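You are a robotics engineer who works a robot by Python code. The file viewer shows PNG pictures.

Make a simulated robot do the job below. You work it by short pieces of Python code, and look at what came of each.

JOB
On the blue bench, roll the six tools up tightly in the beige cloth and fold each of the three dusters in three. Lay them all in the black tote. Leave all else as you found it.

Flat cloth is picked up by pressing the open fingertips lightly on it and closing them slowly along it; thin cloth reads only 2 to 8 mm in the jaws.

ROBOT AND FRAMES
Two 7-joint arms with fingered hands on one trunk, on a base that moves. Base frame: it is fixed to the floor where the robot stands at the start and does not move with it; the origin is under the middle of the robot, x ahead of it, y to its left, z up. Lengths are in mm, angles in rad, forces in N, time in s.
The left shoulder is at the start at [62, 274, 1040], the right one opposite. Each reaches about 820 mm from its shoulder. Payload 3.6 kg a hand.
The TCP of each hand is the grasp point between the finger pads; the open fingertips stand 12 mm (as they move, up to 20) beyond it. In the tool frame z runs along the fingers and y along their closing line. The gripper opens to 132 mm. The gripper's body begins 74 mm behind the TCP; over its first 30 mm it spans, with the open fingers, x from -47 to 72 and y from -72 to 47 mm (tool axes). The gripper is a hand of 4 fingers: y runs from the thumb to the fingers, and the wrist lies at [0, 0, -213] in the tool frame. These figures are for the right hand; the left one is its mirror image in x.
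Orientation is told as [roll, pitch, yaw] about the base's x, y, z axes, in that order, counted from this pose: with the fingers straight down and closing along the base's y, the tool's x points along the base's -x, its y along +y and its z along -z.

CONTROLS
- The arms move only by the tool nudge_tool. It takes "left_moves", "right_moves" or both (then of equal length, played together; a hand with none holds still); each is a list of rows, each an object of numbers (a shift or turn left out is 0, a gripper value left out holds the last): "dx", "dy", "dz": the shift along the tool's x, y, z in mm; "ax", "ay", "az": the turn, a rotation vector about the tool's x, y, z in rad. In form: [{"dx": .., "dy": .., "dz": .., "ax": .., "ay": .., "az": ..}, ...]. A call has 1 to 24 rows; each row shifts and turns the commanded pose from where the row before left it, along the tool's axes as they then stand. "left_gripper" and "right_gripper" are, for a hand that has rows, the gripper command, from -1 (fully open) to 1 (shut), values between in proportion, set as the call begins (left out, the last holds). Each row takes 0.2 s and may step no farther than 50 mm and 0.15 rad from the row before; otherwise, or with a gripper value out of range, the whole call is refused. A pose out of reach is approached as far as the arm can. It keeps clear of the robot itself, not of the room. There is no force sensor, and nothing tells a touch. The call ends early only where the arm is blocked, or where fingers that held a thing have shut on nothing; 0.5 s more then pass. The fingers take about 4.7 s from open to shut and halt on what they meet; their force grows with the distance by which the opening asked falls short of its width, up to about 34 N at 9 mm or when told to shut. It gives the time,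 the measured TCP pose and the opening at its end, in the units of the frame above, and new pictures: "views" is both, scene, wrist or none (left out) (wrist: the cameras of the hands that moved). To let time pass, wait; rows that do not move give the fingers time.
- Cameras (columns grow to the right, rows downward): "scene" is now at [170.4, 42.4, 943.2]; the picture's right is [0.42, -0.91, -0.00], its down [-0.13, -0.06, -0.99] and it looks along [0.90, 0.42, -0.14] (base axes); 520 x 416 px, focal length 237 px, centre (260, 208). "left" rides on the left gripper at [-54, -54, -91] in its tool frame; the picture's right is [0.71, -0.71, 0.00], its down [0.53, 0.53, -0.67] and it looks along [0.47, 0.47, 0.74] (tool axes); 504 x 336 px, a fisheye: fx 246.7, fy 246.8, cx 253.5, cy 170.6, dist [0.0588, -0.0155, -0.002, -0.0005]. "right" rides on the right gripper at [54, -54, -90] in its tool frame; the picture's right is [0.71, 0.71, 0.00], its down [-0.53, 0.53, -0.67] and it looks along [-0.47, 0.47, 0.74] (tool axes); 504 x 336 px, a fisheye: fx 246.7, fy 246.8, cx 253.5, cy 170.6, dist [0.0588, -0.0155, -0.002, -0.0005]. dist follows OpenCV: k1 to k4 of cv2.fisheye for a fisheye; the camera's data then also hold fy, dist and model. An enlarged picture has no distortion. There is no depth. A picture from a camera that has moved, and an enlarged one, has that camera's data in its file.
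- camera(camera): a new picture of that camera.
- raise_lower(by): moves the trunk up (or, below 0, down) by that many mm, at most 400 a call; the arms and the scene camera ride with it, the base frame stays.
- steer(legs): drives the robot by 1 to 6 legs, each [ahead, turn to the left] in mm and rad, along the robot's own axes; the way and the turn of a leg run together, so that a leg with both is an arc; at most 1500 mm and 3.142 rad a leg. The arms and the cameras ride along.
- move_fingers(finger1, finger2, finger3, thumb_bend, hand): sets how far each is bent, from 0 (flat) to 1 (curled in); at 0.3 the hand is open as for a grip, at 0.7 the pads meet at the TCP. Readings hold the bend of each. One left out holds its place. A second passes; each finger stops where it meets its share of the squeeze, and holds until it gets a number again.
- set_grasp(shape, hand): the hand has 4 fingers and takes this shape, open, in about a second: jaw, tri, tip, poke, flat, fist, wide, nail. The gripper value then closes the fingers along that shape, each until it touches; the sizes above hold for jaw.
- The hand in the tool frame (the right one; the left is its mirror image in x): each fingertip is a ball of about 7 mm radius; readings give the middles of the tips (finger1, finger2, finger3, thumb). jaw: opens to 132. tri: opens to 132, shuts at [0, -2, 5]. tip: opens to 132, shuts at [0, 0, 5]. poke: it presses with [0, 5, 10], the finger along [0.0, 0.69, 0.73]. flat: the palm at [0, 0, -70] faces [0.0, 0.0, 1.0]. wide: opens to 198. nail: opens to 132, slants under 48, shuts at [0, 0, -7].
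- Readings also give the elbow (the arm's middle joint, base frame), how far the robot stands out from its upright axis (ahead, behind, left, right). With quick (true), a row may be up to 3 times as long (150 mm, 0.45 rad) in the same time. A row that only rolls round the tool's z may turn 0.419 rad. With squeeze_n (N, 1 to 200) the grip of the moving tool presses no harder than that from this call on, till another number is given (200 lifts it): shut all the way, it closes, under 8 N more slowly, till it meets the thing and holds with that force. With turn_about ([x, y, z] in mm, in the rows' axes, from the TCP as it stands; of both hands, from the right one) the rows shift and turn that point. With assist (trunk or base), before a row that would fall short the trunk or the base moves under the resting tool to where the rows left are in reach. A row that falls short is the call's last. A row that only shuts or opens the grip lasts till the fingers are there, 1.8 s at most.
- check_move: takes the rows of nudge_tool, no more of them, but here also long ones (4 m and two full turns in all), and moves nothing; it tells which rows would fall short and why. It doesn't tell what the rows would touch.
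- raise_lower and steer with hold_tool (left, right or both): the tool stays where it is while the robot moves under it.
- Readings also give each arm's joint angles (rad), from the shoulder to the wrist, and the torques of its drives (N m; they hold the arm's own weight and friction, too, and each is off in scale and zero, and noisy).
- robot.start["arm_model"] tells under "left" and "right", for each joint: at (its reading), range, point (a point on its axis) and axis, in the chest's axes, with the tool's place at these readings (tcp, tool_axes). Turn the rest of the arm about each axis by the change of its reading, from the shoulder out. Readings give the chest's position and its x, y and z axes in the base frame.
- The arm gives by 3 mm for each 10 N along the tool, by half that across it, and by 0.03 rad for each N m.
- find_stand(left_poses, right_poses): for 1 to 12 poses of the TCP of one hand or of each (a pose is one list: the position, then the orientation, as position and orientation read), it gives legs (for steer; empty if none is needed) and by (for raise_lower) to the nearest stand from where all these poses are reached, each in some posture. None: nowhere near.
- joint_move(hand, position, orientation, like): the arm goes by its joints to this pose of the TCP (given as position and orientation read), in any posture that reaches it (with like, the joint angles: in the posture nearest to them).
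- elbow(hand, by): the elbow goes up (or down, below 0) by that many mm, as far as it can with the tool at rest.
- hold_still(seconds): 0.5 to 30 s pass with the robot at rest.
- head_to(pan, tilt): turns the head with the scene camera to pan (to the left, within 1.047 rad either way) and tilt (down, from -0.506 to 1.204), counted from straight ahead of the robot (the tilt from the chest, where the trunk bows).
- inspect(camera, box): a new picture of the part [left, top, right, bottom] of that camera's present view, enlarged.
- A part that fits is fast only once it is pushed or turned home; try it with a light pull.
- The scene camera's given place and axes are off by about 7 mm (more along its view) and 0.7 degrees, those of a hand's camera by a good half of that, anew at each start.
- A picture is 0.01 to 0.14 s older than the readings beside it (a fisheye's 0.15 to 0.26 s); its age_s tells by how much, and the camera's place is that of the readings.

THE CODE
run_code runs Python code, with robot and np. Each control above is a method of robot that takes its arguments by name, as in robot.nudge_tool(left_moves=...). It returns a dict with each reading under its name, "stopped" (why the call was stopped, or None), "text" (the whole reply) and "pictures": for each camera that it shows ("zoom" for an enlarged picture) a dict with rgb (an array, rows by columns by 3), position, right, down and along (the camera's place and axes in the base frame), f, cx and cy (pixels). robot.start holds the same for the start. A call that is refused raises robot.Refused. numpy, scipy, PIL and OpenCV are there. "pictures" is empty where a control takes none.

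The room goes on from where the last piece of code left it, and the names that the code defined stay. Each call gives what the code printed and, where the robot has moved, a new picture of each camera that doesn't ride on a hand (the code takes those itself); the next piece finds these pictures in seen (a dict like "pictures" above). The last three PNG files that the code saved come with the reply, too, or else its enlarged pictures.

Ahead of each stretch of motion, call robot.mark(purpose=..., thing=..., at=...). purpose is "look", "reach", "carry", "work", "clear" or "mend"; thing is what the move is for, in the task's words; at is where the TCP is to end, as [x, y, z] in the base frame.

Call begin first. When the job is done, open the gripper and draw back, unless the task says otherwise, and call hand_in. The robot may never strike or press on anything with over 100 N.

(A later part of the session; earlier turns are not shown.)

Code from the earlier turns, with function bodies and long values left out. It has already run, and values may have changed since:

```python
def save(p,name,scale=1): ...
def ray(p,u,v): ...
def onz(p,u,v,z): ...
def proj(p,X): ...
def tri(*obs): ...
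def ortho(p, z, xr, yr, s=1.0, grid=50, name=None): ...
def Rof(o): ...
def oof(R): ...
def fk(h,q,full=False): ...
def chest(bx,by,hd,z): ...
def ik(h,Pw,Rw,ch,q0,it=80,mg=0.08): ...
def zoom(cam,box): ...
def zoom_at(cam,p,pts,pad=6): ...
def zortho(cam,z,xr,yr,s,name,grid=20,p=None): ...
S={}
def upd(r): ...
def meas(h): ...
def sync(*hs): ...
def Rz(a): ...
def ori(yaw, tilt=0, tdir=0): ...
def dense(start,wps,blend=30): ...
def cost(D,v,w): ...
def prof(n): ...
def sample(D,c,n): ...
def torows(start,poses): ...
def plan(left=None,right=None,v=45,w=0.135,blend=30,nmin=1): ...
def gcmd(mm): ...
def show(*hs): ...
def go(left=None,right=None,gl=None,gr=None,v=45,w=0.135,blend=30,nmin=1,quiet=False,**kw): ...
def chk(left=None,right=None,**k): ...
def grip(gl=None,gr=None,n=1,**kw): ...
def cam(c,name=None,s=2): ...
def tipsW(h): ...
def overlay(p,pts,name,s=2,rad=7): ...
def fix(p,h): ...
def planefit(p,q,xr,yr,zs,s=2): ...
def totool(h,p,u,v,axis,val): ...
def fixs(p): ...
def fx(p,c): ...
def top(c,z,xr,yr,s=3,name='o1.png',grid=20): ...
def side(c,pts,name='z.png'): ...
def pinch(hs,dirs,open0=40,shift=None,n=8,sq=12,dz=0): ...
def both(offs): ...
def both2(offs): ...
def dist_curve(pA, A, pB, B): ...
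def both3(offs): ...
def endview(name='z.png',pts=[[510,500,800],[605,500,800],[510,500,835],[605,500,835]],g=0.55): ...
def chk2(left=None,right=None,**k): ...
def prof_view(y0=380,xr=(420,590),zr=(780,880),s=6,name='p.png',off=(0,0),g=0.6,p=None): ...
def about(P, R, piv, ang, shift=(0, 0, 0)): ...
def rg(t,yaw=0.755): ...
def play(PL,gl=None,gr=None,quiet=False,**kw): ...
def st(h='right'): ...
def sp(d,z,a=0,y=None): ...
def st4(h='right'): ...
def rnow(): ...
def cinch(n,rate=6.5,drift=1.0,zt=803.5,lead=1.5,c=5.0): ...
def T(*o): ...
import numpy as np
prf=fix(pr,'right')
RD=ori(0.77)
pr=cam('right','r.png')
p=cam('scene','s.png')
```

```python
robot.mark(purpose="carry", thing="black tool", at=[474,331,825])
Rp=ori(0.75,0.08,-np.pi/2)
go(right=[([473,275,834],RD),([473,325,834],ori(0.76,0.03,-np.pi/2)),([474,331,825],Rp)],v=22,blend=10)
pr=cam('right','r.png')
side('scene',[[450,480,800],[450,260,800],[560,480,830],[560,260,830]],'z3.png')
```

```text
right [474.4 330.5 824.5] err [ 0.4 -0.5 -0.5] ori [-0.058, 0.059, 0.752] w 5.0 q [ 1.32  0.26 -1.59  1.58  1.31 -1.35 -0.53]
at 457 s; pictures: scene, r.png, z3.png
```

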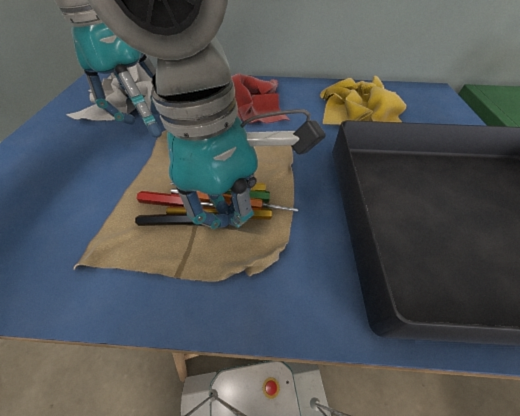

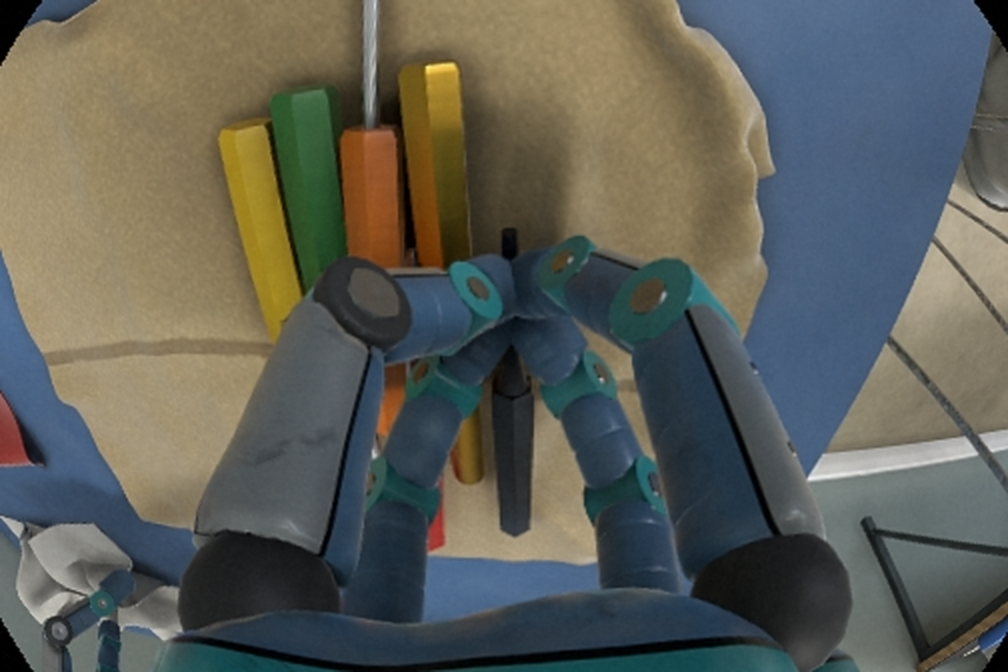

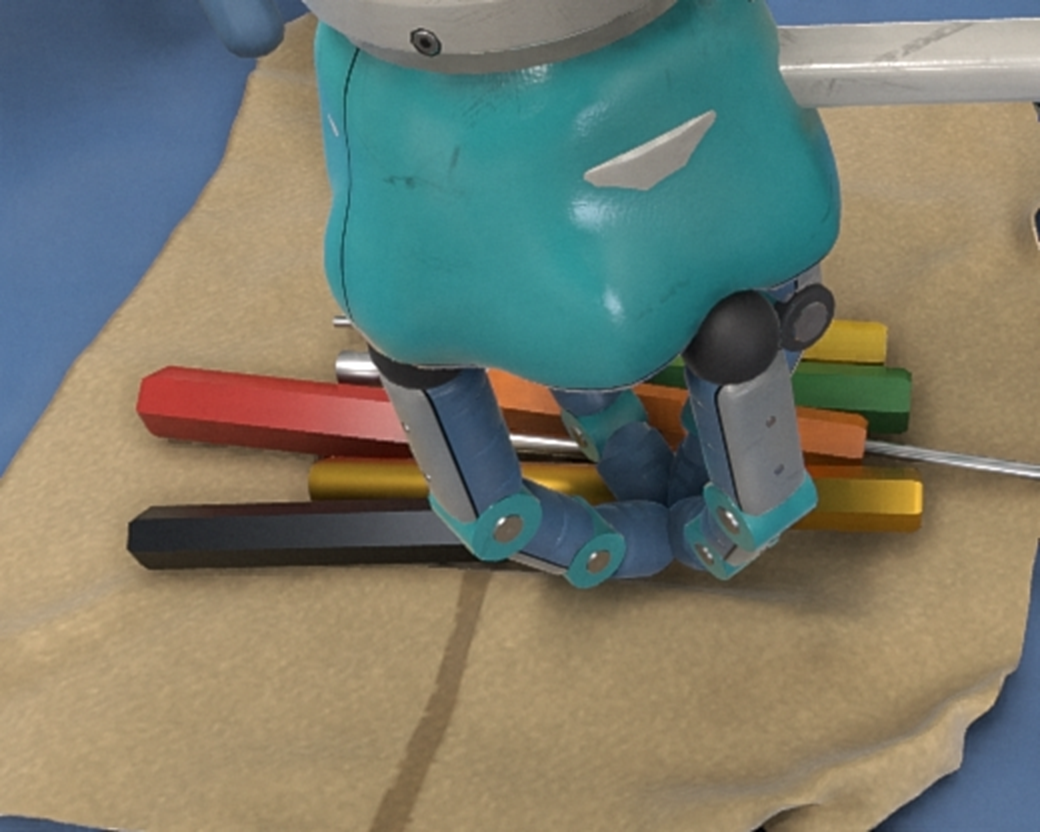

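```python
go(right=[([476,331,824],ori(0.74,0.085,-np.pi/2))],v=5)
robot.mark(purpose="clear", thing="black tool", at=[478,320,845])
grip(gr=21,n=2)
robot.mark(purpose="reach", thing="orange tool", at=[500,254,810])
RO=ori(0.785-0.09)
go(right=[([476,328,846],Rp),([499,258,842],RO),([500,254,824],RO)],v=30,blend=12)
print(tipsW('right'))
pr=cam('right','r.png')
p=cam('scene','s.png')
```

```text
right [476.  330.9 823.7] err [ 0.  -0.1 -0.3] ori [-0.063, 0.054, 0.744] w 5.0 q [ 1.32  0.26 -1.6   1.58  1.3  -1.34 -0.52]
right [476.  330.9 823.9] err [ 0.  -0.1 -0.1] ori [-0.063, 0.054, 0.744] w 20.6 q [ 1.32  0.26 -1.6   1.58  1.3  -1.34 -0.52]
right [500.4 253.4 823.4] err [ 0.4 -0.6 -0.6] ori [0.002, 0.0, 0.696] w 20.6 q [ 1.26  0.55 -1.61  1.81  1.23 -1.23 -0.53]
[[487.629 242.483 818.4  ]
 [488.893 266.082 818.434]
 [513.761 263.923 818.999]
 [510.833 239.976 818.766]]
at 460 s; pictures: scene, r.png, s.png
```

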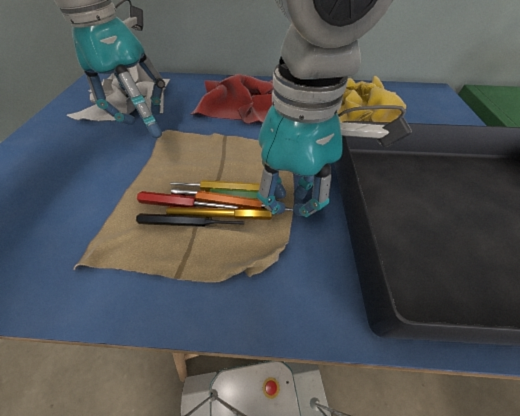

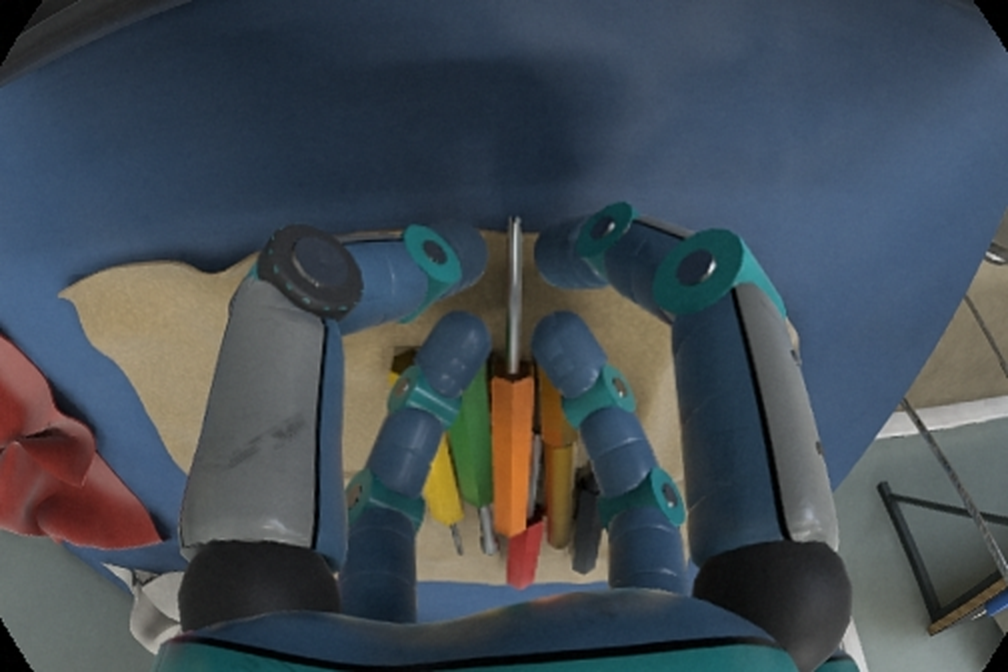

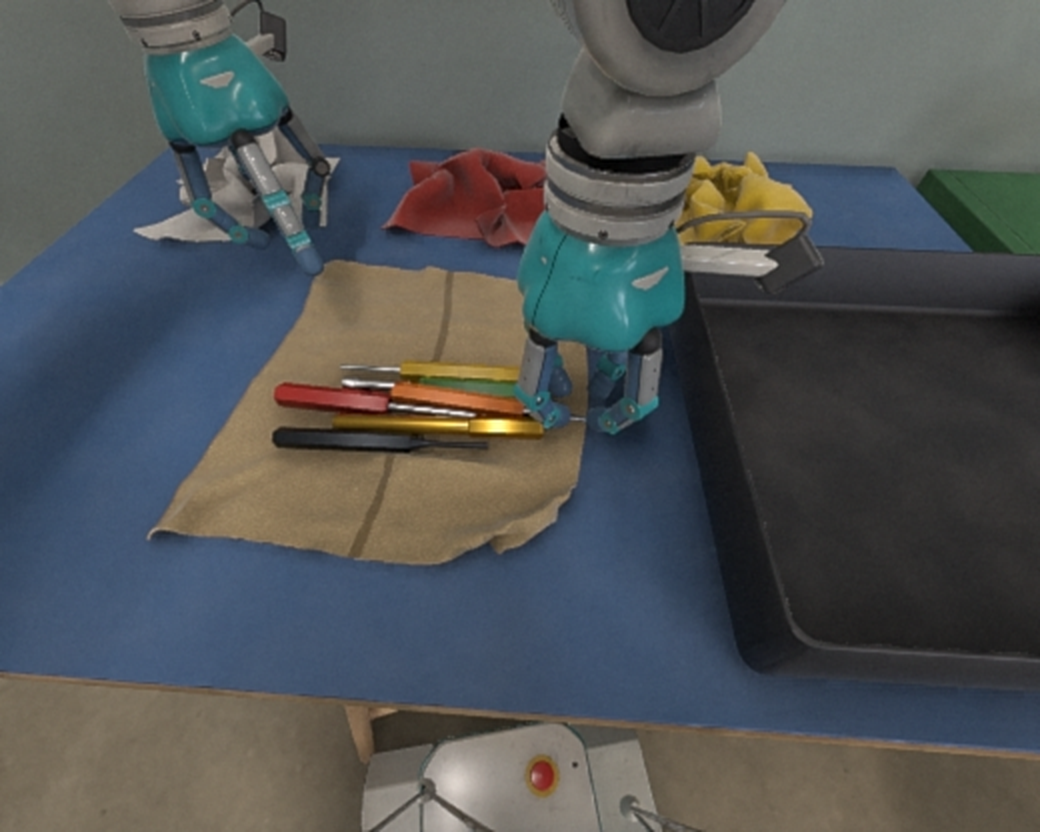

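```python
go(right=[([499.8,256,809.8],RO)],v=8)
grip(gr=0,n=4,squeeze_n=20)
print(tipsW('right'),S['right_bend'])
robot.mark(purpose="carry", thing="orange tool", at=[486,338,830])
go(right=[([499.8,256,832],RO)],v=8)
pr=cam('right','r.png')
p=cam('scene','s.png')
side('scene',[[450,480,800],[450,260,800],[560,480,830],[560,260,830]],'z3.png')
```

```text
right [499.4 256.  810.5] err [-0.4  0.   0.7] ori [0.002, 0.0, 0.698] w 20.6 q [ 1.24  0.53 -1.62  1.78  1.21 -1.22 -0.54]
right [500.3 256.1 811.2] err [0.5 0.1 1.4] ori [0.002, -0.003, 0.696] w 2.2 q [ 1.24  0.53 -1.62  1.78  1.21 -1.22 -0.54]
[[495.79  252.476 806.083]
 [497.213 259.655 807.609]
 [505.191 259.937 806.918]
 [503.394 252.57  807.491]] [0.71, 0.71, 0.71, 0.69]
right [499.6 255.5 832.2] err [-0.2 -0.5  0.2] ori [0.0, 0.0, 0.696] w 1.8 q [ 1.27  0.55 -1.59  1.82  1.25 -1.25 -0.53]
at 465 s; pictures: scene, r.png, s.png, z3.png
```

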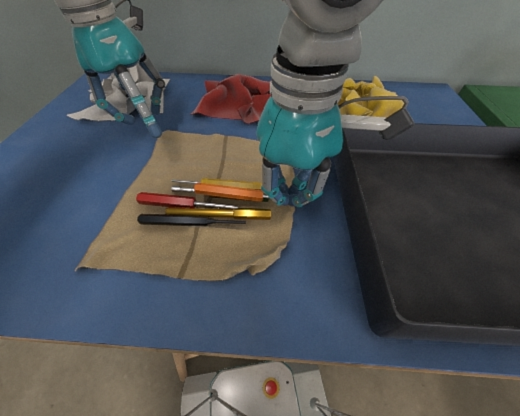

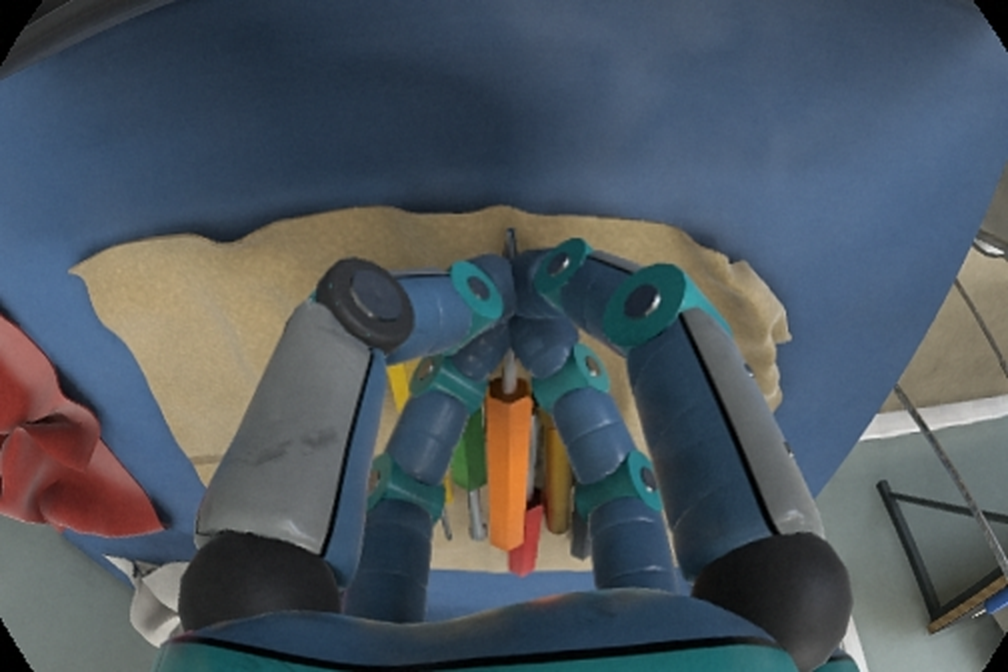

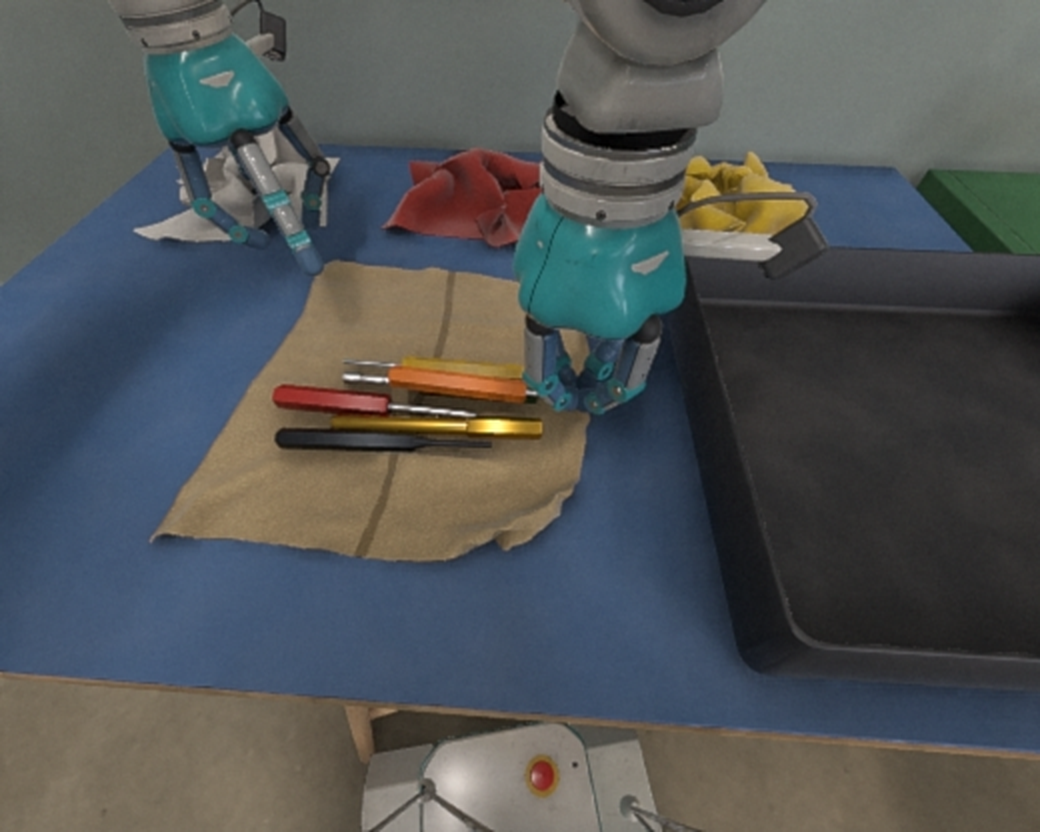

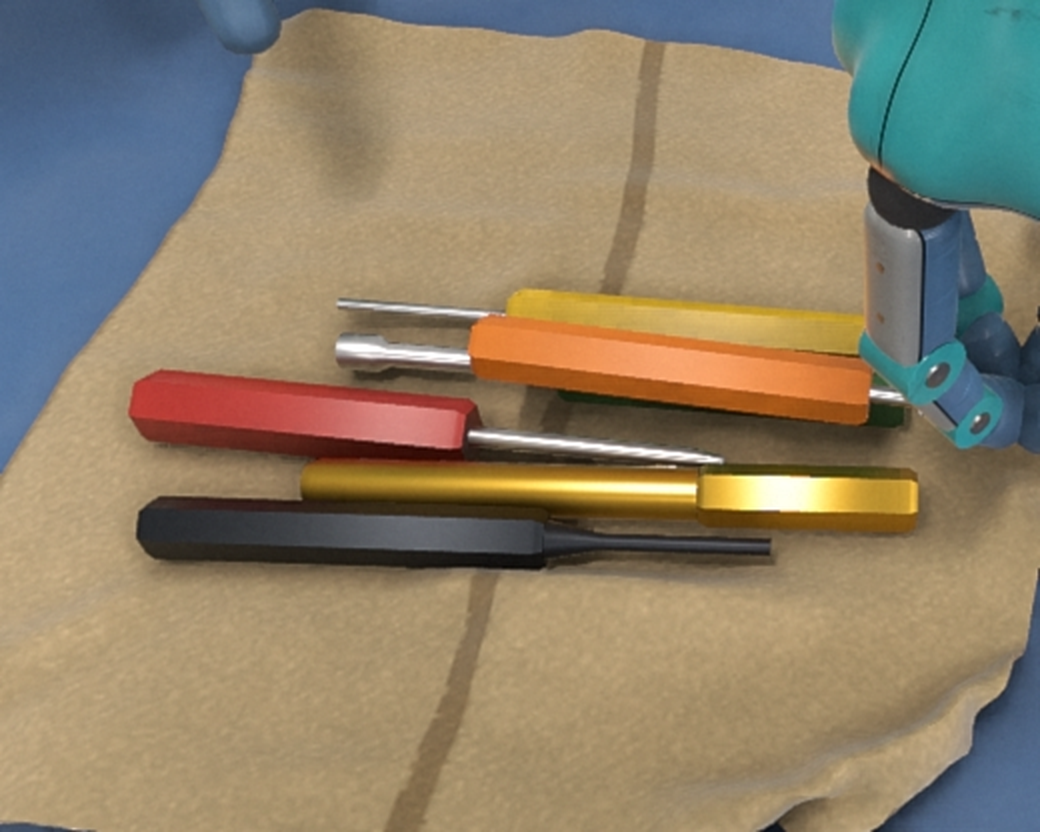

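```python
prf=fix(pr,'right')
r=robot.inspect(camera='right',box=[200,160,320,310]); zr=r['pictures']['zoom']; save(zr,'z2.png',2)
o=ortho(p,813,(440,570),(215,490),4,10,'o2.png')
for nm,a,b in [('orange butt top',(391,368),(507,549)),('red butt top',(278,388),(523,575)),('gold butt top',(334,417),(559,532)),('nut',(344,377),(478,538))]:
    print(nm, tri((p,a[0]/2,a[1]/2),(prf,b[0]/2,b[1]/2)))
```

```text
orange butt top (array([514. , 383.8, 834.3]), [1.0, 1.0])
red butt top (array([512.5, 469.9, 813.5]), [1.6, 1.6])
gold butt top (array([490.6, 425.4, 807.7]), [1.6, 1.6])
nut (array([533.2, 429.6, 805.6]), [0.0, 0.0])
at 465 s; pictures: z2.png, o2.png
```

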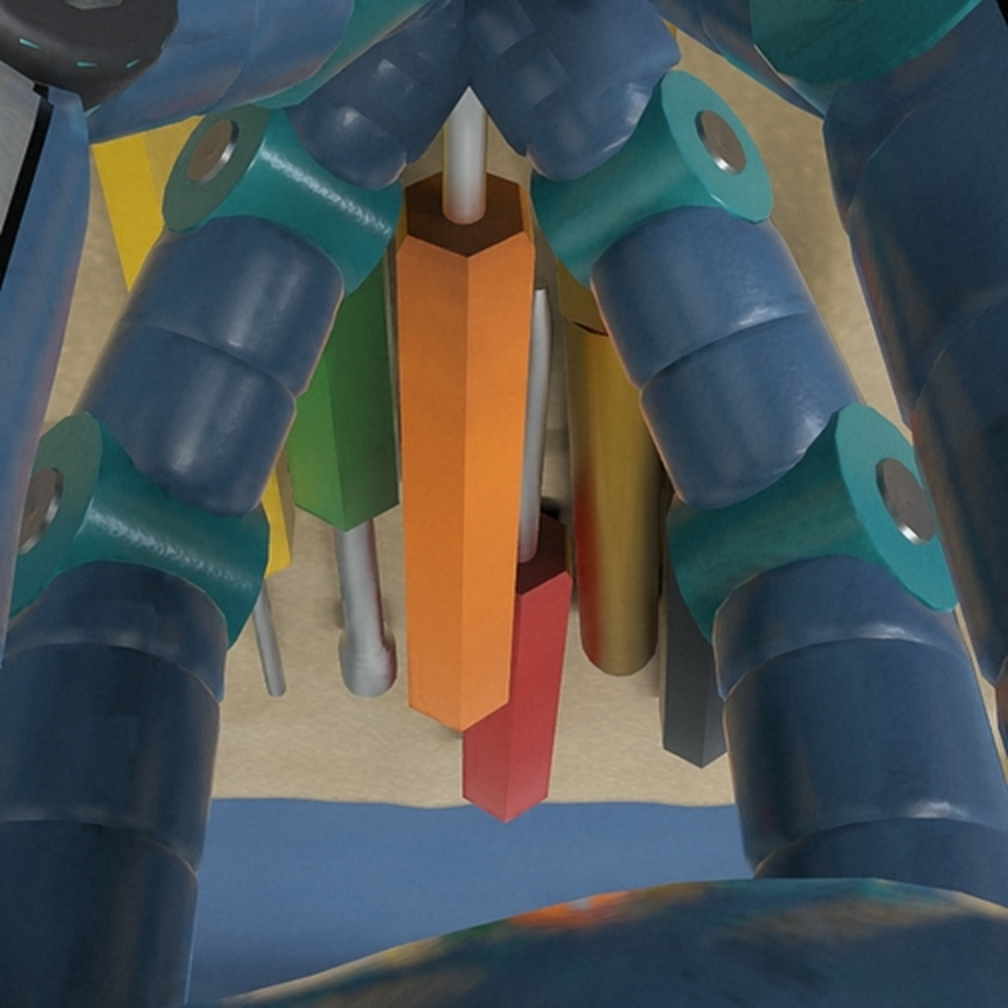

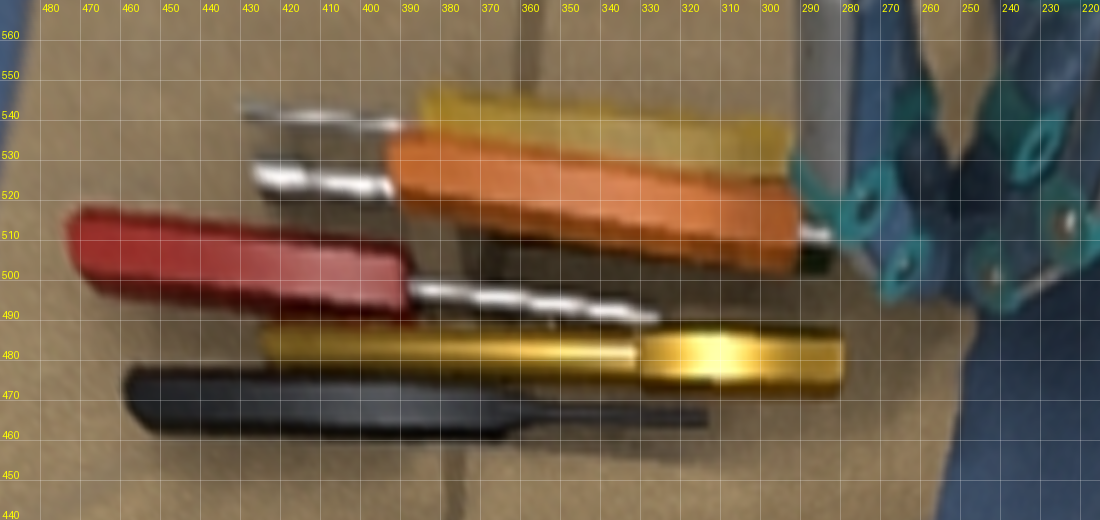

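```python
Rq=ori(0.786,0.035,-np.pi/2)
go(right=[([495,280,840],ori(0.73)),([483,334,840],ori(0.786,0.02,-np.pi/2)),([483,337,826],Rq)],v=22,blend=10)
pr=cam('right','r0.png')
side('scene',[[450,480,800],[450,260,800],[560,480,830],[560,260,830]],'z3.png')
```

```text
right [483.3 337.  825.8] err [ 0.3  0.  -0.2] ori [-0.024, 0.025, 0.784] w 1.8 q [ 1.31  0.27 -1.58  1.58  1.29 -1.31 -0.59]
at 467 s; pictures: scene, r0.png, z3.png
```

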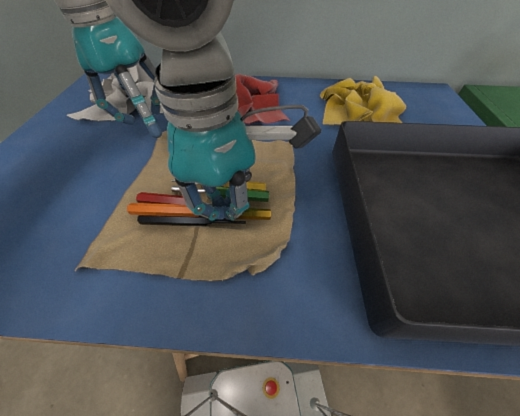

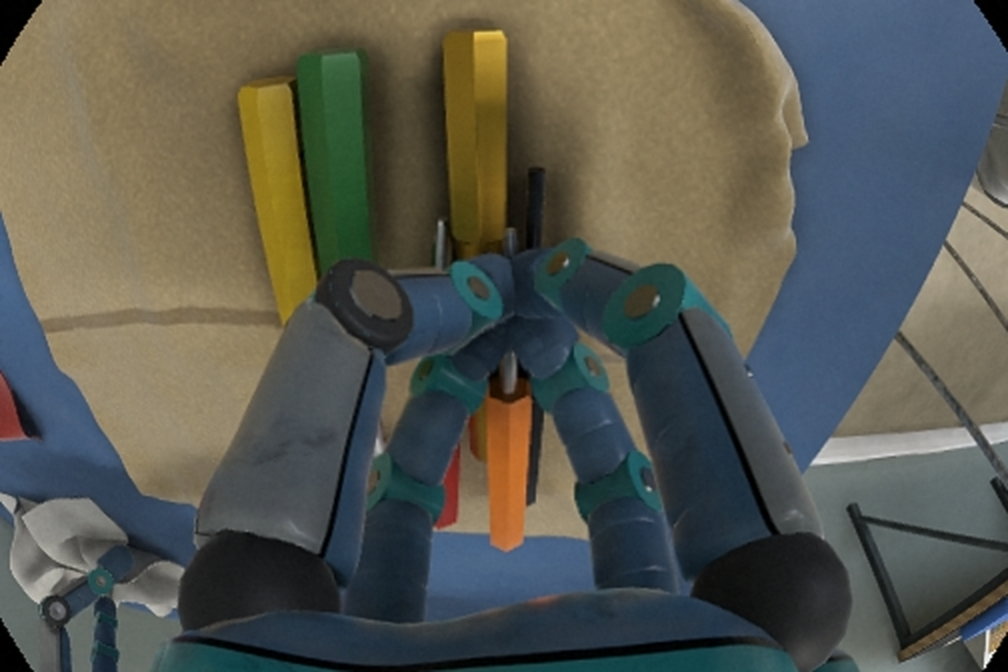

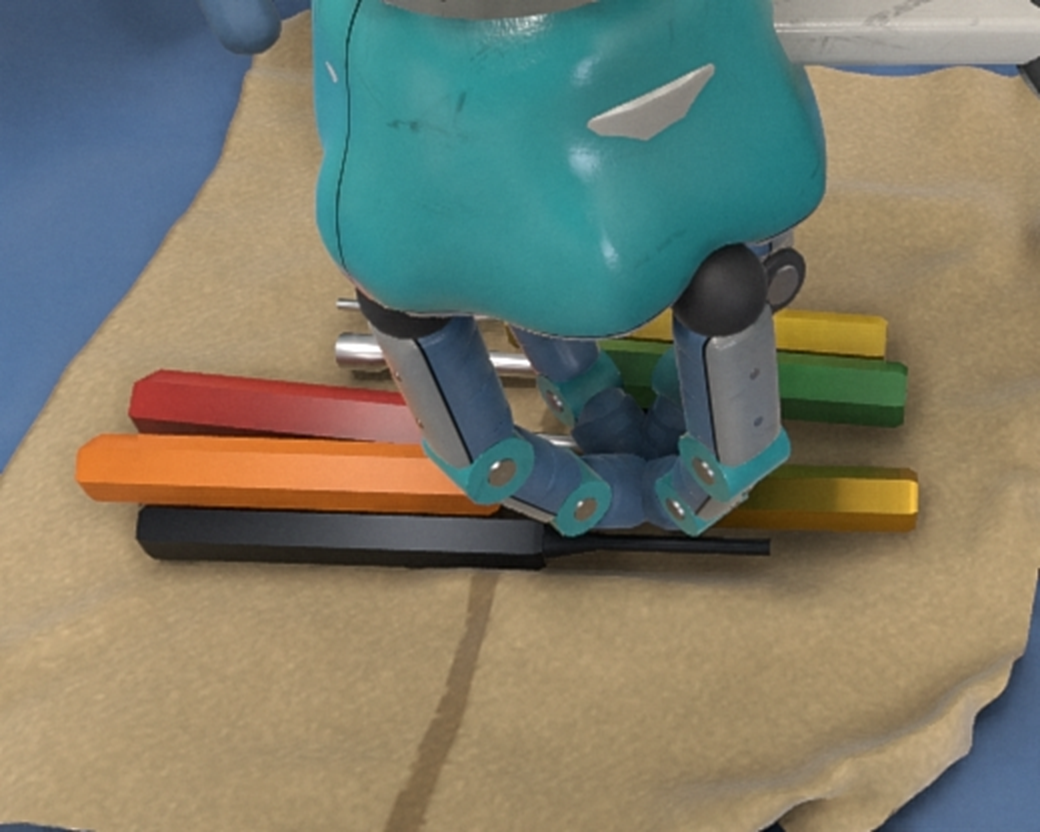

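```python
go(right=[([483.5,337,824.3],Rq)],v=5)
robot.mark(purpose="clear", thing="orange tool", at=[483,335,846])
grip(gr=20,n=2)
robot.mark(purpose="reach", thing="yellow tool", at=[549,315,828])
RV=ori(0.785-0.06)
go(right=[([483.5,335,848],Rq),([545,316,848],RV),([549,315,832],RV)],gr=40,v=22,blend=12)
print(tipsW('right'))
pr=cam('right','r.png')
p=cam('scene','s.png')
o=ortho(fix(pr,'right'),812,(440,600),(240,490),4,10,'o2.png')
```

```text
right [483.6 336.5 825.1] err [ 0.1 -0.5  0.8] ori [-0.023, 0.023, 0.784] w 1.8 q [ 1.31  0.27 -1.58  1.58  1.29 -1.3  -0.59]
right [483.7 336.6 823.7] err [ 0.2 -0.4 -0.6] ori [-0.024, 0.023, 0.784] w 19.2 q [ 1.31  0.27 -1.58  1.58  1.29 -1.3  -0.59]
right [548.6 314.8 831.7] err [-0.4 -0.2 -0.3] ori [0.0, 0.006, 0.726] w 38.8 q [ 1.31  0.37 -1.55  1.47  1.35 -1.26 -0.74]
[[529.482 297.427 826.755]
 [531.894 334.335 827.597]
 [568.844 332.771 826.637]
 [565.84  295.338 827.   ]]
at 470 s; pictures: scene, r.png, s.png, o2.png
```

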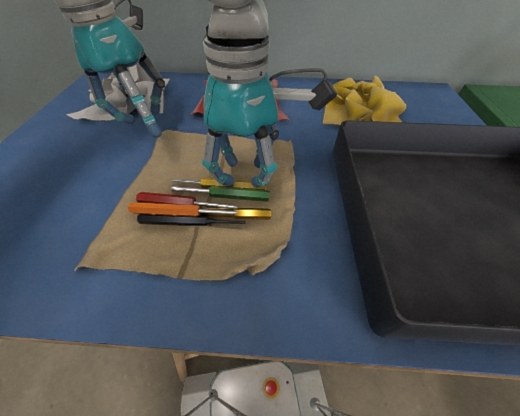

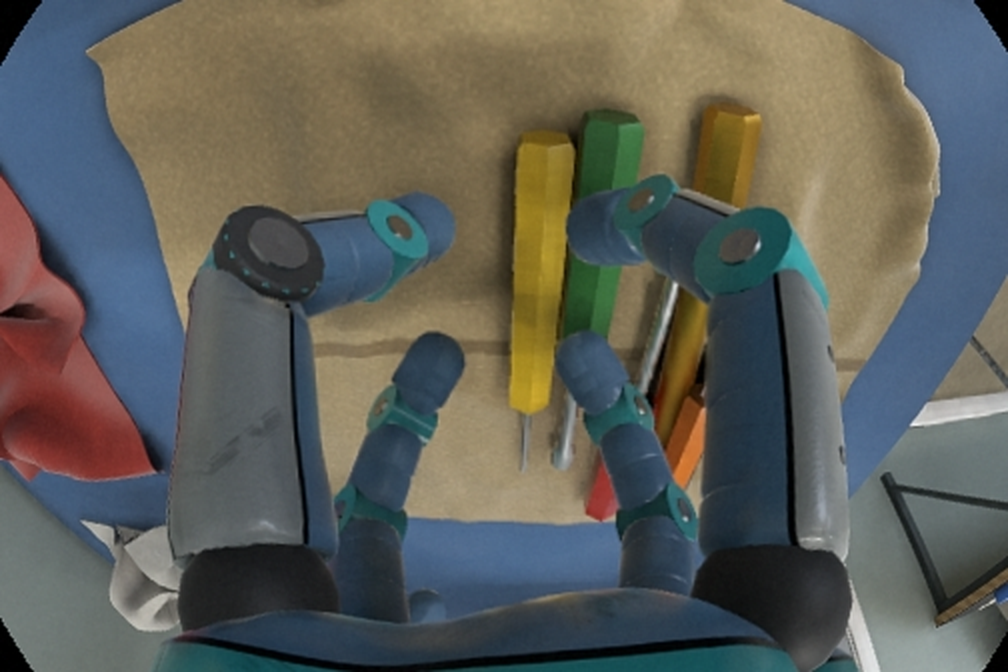

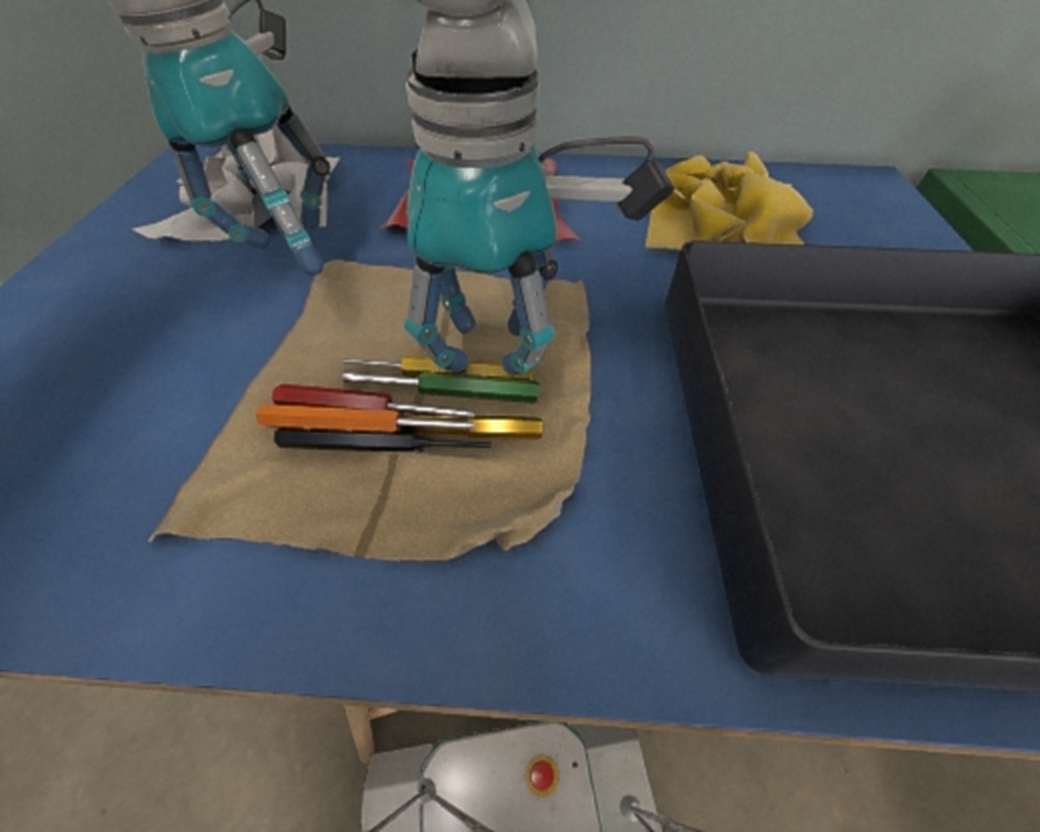

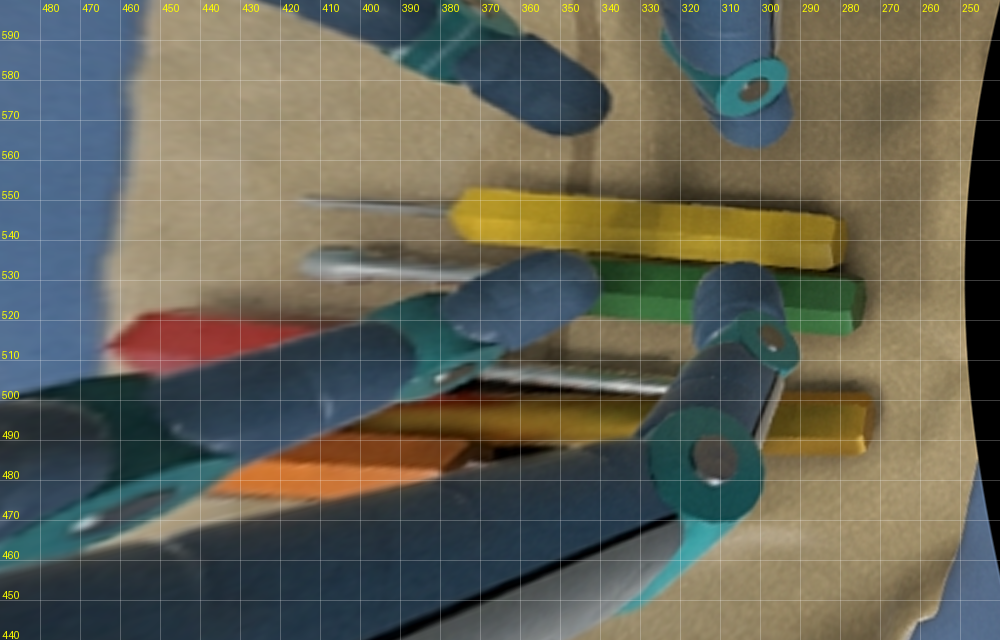

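```python
go(right=[([551.5,315,826],RV),([553.5,315,821],RV),([558,315,817],RV)],v=3,blend=2)
print(tipsW('right'))
pr=cam('right','r.png')
side('scene',[[450,480,800],[450,260,800],[590,480,830],[590,260,830]],'z3.png')
```

```text
right [558.1 315.6 821.9] err [0.1 0.6 4.9] ori [0.003, 0.003, 0.726] w 39.2 q [ 1.3   0.35 -1.55  1.41  1.36 -1.24 -0.79]
[[538.983 298.249 816.877]
 [541.141 334.53  816.777]
 [578.346 333.592 816.919]
 [575.341 296.157 817.122]]
at 472 s; pictures: scene, r.png, z3.png
```

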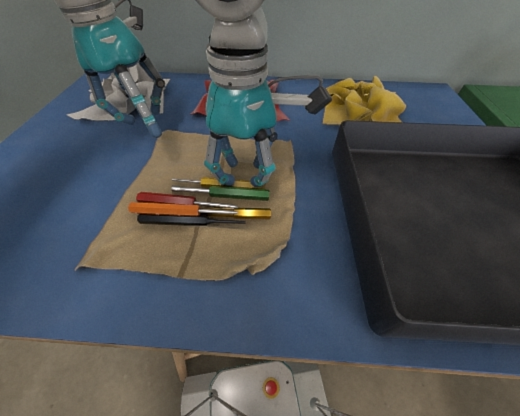

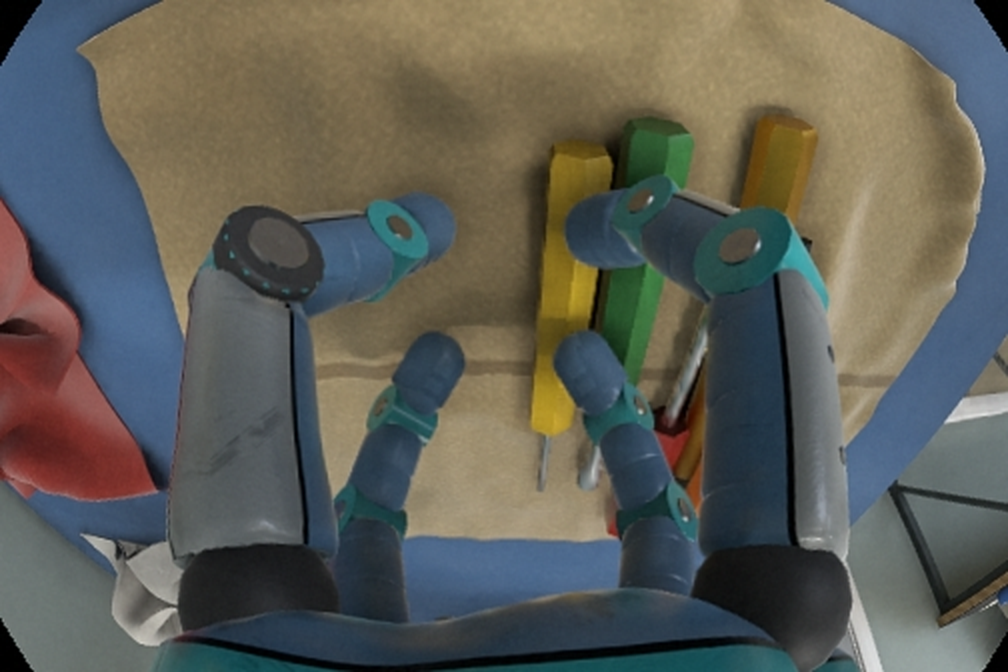

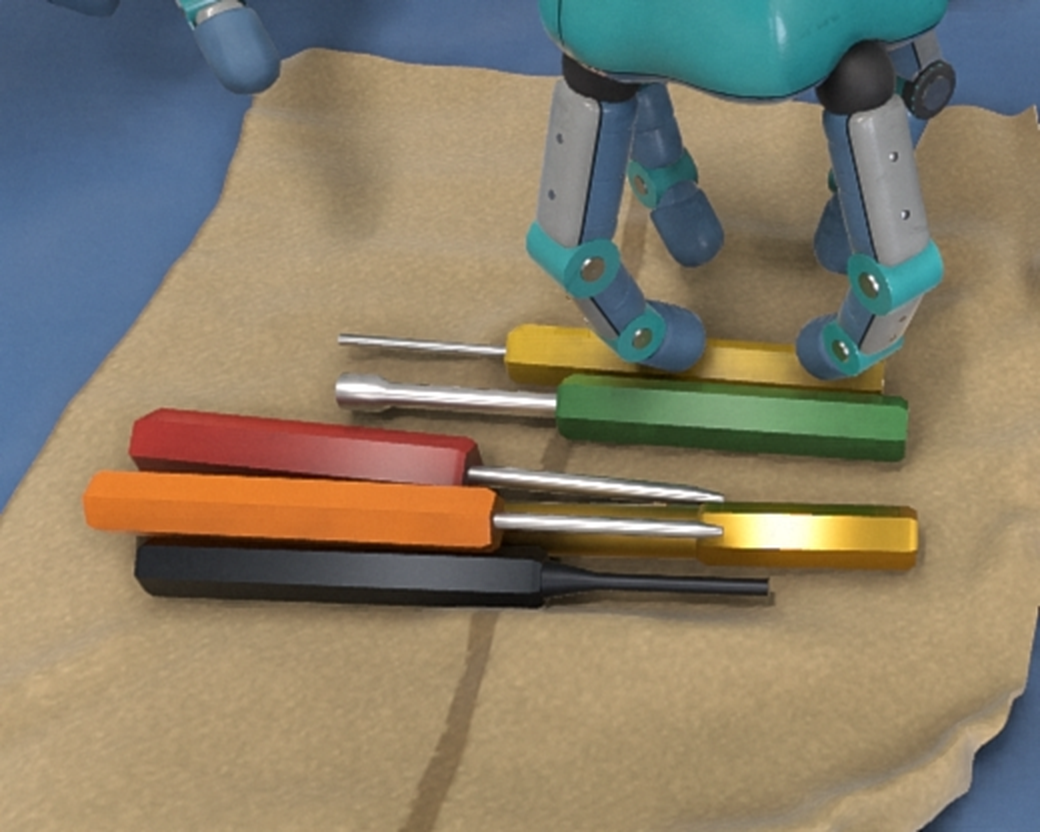

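```python
robot.mark(purpose="work", thing="the six tools", at=[508,337,811])
go(right=[([558,316,846],RV)],v=15)
go(right=[([509,337,848],RV)],gr=132,v=4,nmin=15)
print(tipsW('right'))
go(right=[([509,337,822],RV)],v=15)
print(tipsW('right'))
pr=cam('right','r.png')
side('scene',[[430,480,800],[430,260,800],[590,480,830],[590,260,830]],'z3.png')
```

```text
right [557.7 315.2 846. ] err [-0.3 -0.8  0. ] ori [-0.002, 0.003, 0.724] w 38.8 q [ 1.33  0.38 -1.52  1.46  1.38 -1.28 -0.77]
right [509.2 336.  847.4] err [ 0.2 -1.  -0.6] ori [0.002, 0.004, 0.724] w 132.0 q [ 1.33  0.32 -1.53  1.57  1.33 -1.31 -0.6 ]
[[454.224 287.94  842.493]
 [461.152 391.372 842.844]
 [563.924 384.132 842.108]
 [557.299 280.965 842.255]]
right [509.5 336.5 821.1] err [ 0.5 -0.5 -0.9] ori [0.001, 0.004, 0.726] w 132.0 q [ 1.29  0.3  -1.56  1.51  1.3  -1.27 -0.62]
[[454.624 288.326 816.192]
 [461.344 391.772 816.471]
 [564.131 384.738 815.808]
 [557.712 281.558 816.029]]
at 478 s; pictures: scene, r.png, z3.png
```

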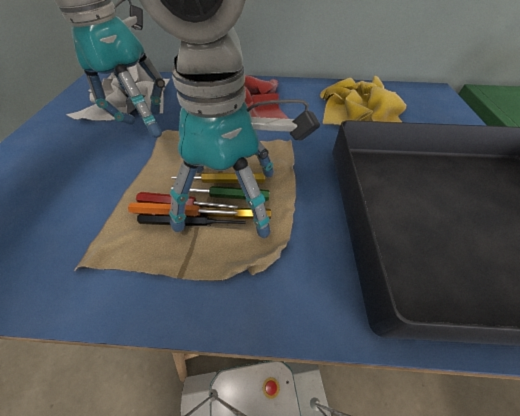

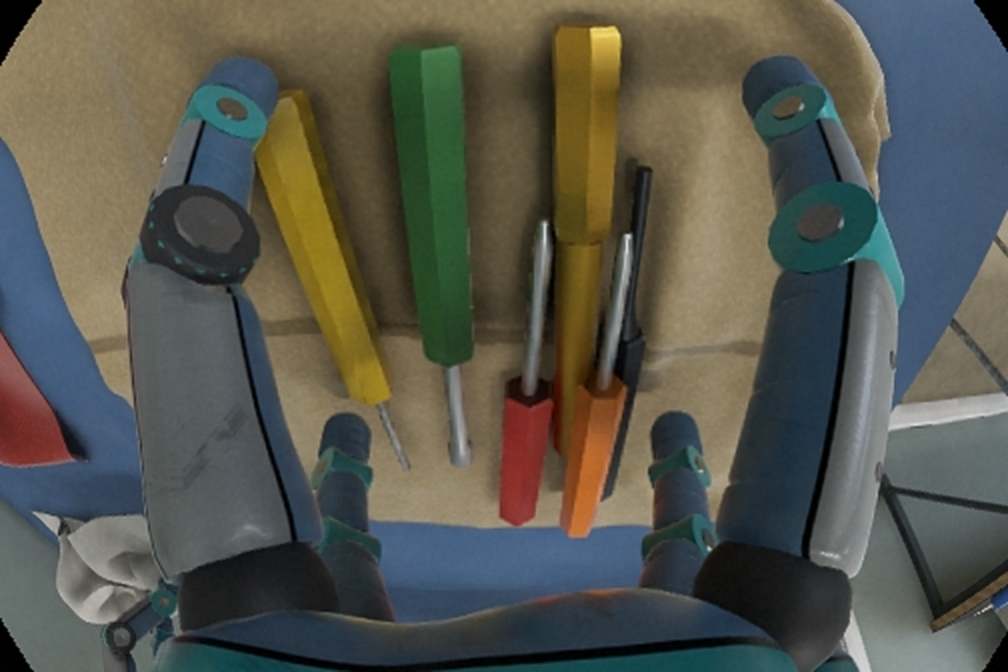

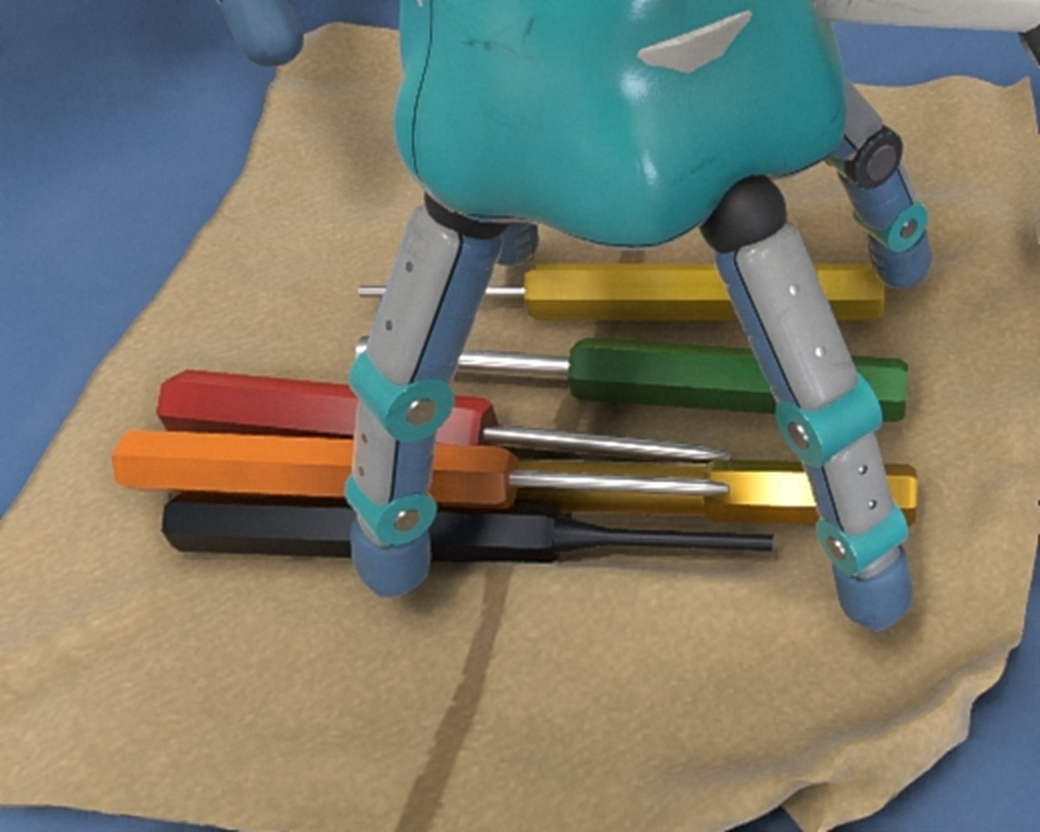

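```python
o=ortho(fix(pr,'right'),806,(440,600),(240,490),4,10,'o2.png')
```

```text
at 478 s; pictures: o2.png
```

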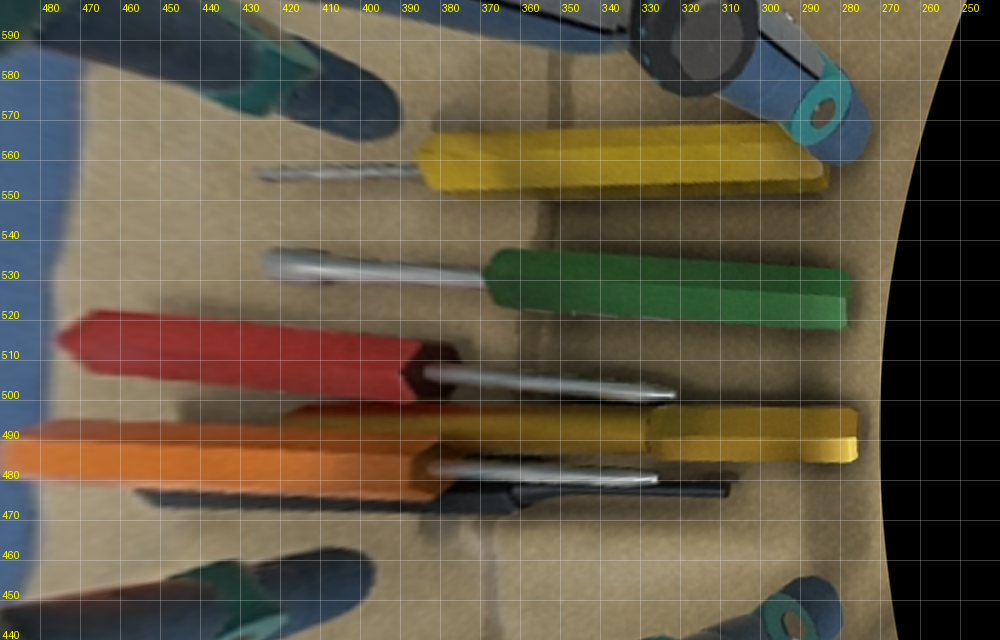

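```python
robot.mark(purpose="reach", thing="yellow tool", at=[559,307,810])
RV2=ori(0.785+0.02)
go(right=[([511,335,848],RV)],v=22)
go(right=[([558.5,307,846],RV2)],gr=37,v=4,nmin=17)
go(right=[([558.5,307,825],RV2)],v=15)
print(tipsW('right'))
pr=cam('right','r.png')
```

```text
right [511.2 334.4 847.2] err [ 0.2 -0.6 -0.8] ori [0.002, 0.004, 0.725] w 132.0 q [ 1.34  0.33 -1.54  1.57  1.34 -1.29 -0.61]
right [559.1 306.4 845.2] err [ 0.6 -0.6 -0.8] ori [-0.002, 0.005, 0.806] w 37.6 q [ 1.33  0.4  -1.53  1.49  1.38 -1.27 -0.85]
right [558.4 306.2 824. ] err [-0.1 -0.8 -1. ] ori [-0.002, 0.005, 0.808] w 37.6 q [ 1.3   0.38 -1.55  1.45  1.35 -1.24 -0.86]
[[541.047 288.028 818.726]
 [540.465 323.17  819.151]
 [575.88  324.039 818.676]
 [576.605 288.907 819.55 ]]
at 483 s; pictures: scene, r.png
```

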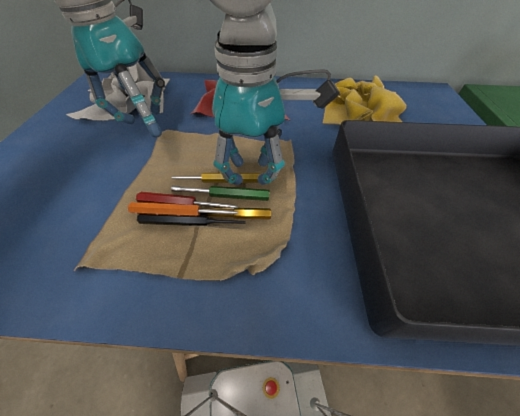

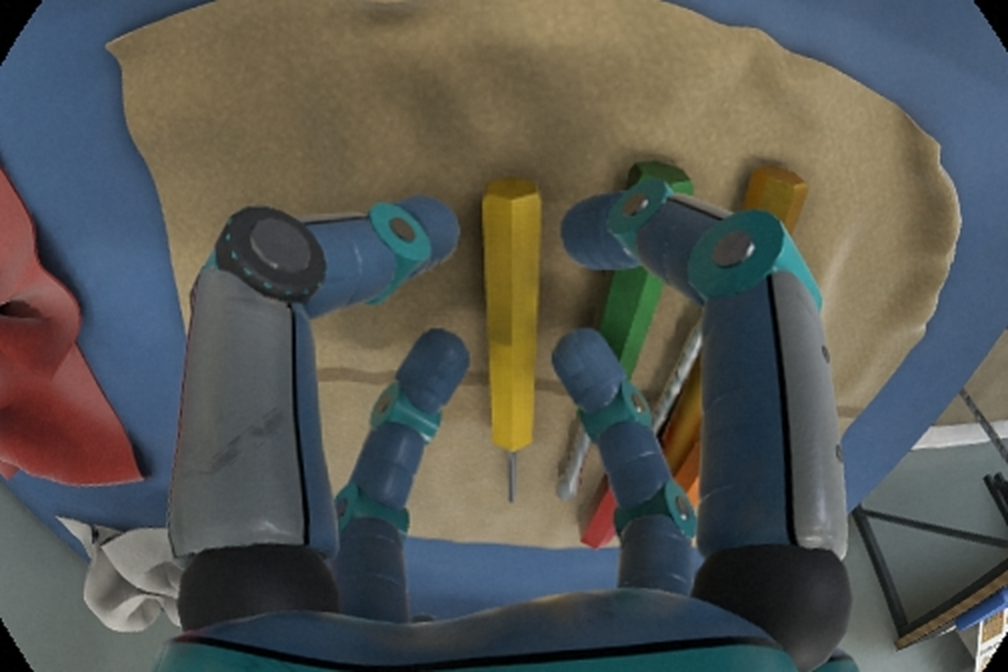

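```python
go(right=[([560,309,816],RV2),([560,309,810.8],RV2)],gr=33,v=5,blend=2)
grip(gr=0,n=4,squeeze_n=14)
print(tipsW('right'),S['right_bend'])
robot.mark(purpose="work", thing="green tool", at=[540,306,812])
RV3=ori(0.785-0.11)
go(right=[([556,308,812],ori(0.76)),([541,306,812],RV3)],v=4,blend=2)
pr=cam('right','r.png')
side('scene',[[430,480,800],[430,260,800],[590,480,830],[590,260,830]],'z3.png')
```

```text
right [559.9 308.1 810.5] err [-0.1 -0.9 -0.3] ori [-0.002, 0.005, 0.808] w 32.8 q [ 1.28  0.36 -1.56  1.4   1.34 -1.23 -0.88]
right [559.5 308.1 810.6] err [-0.5 -0.9 -0.2] ori [-0.002, 0.005, 0.808] w 21.2 q [ 1.28  0.36 -1.56  1.4   1.34 -1.23 -0.88]
[[548.993 296.95  806.577]
 [547.926 318.988 805.369]
 [570.404 319.638 805.52 ]
 [571.192 297.306 805.63 ]] [0.65, 0.65, 0.65, 0.63]
right [540.8 304.9 812.4] err [-0.2 -1.1  0.4] ori [-0.002, -0.002, 0.675] w 20.4 q [ 1.26  0.38 -1.56  1.5   1.3  -1.24 -0.67]
at 488 s; pictures: scene, r.png, z3.png
```

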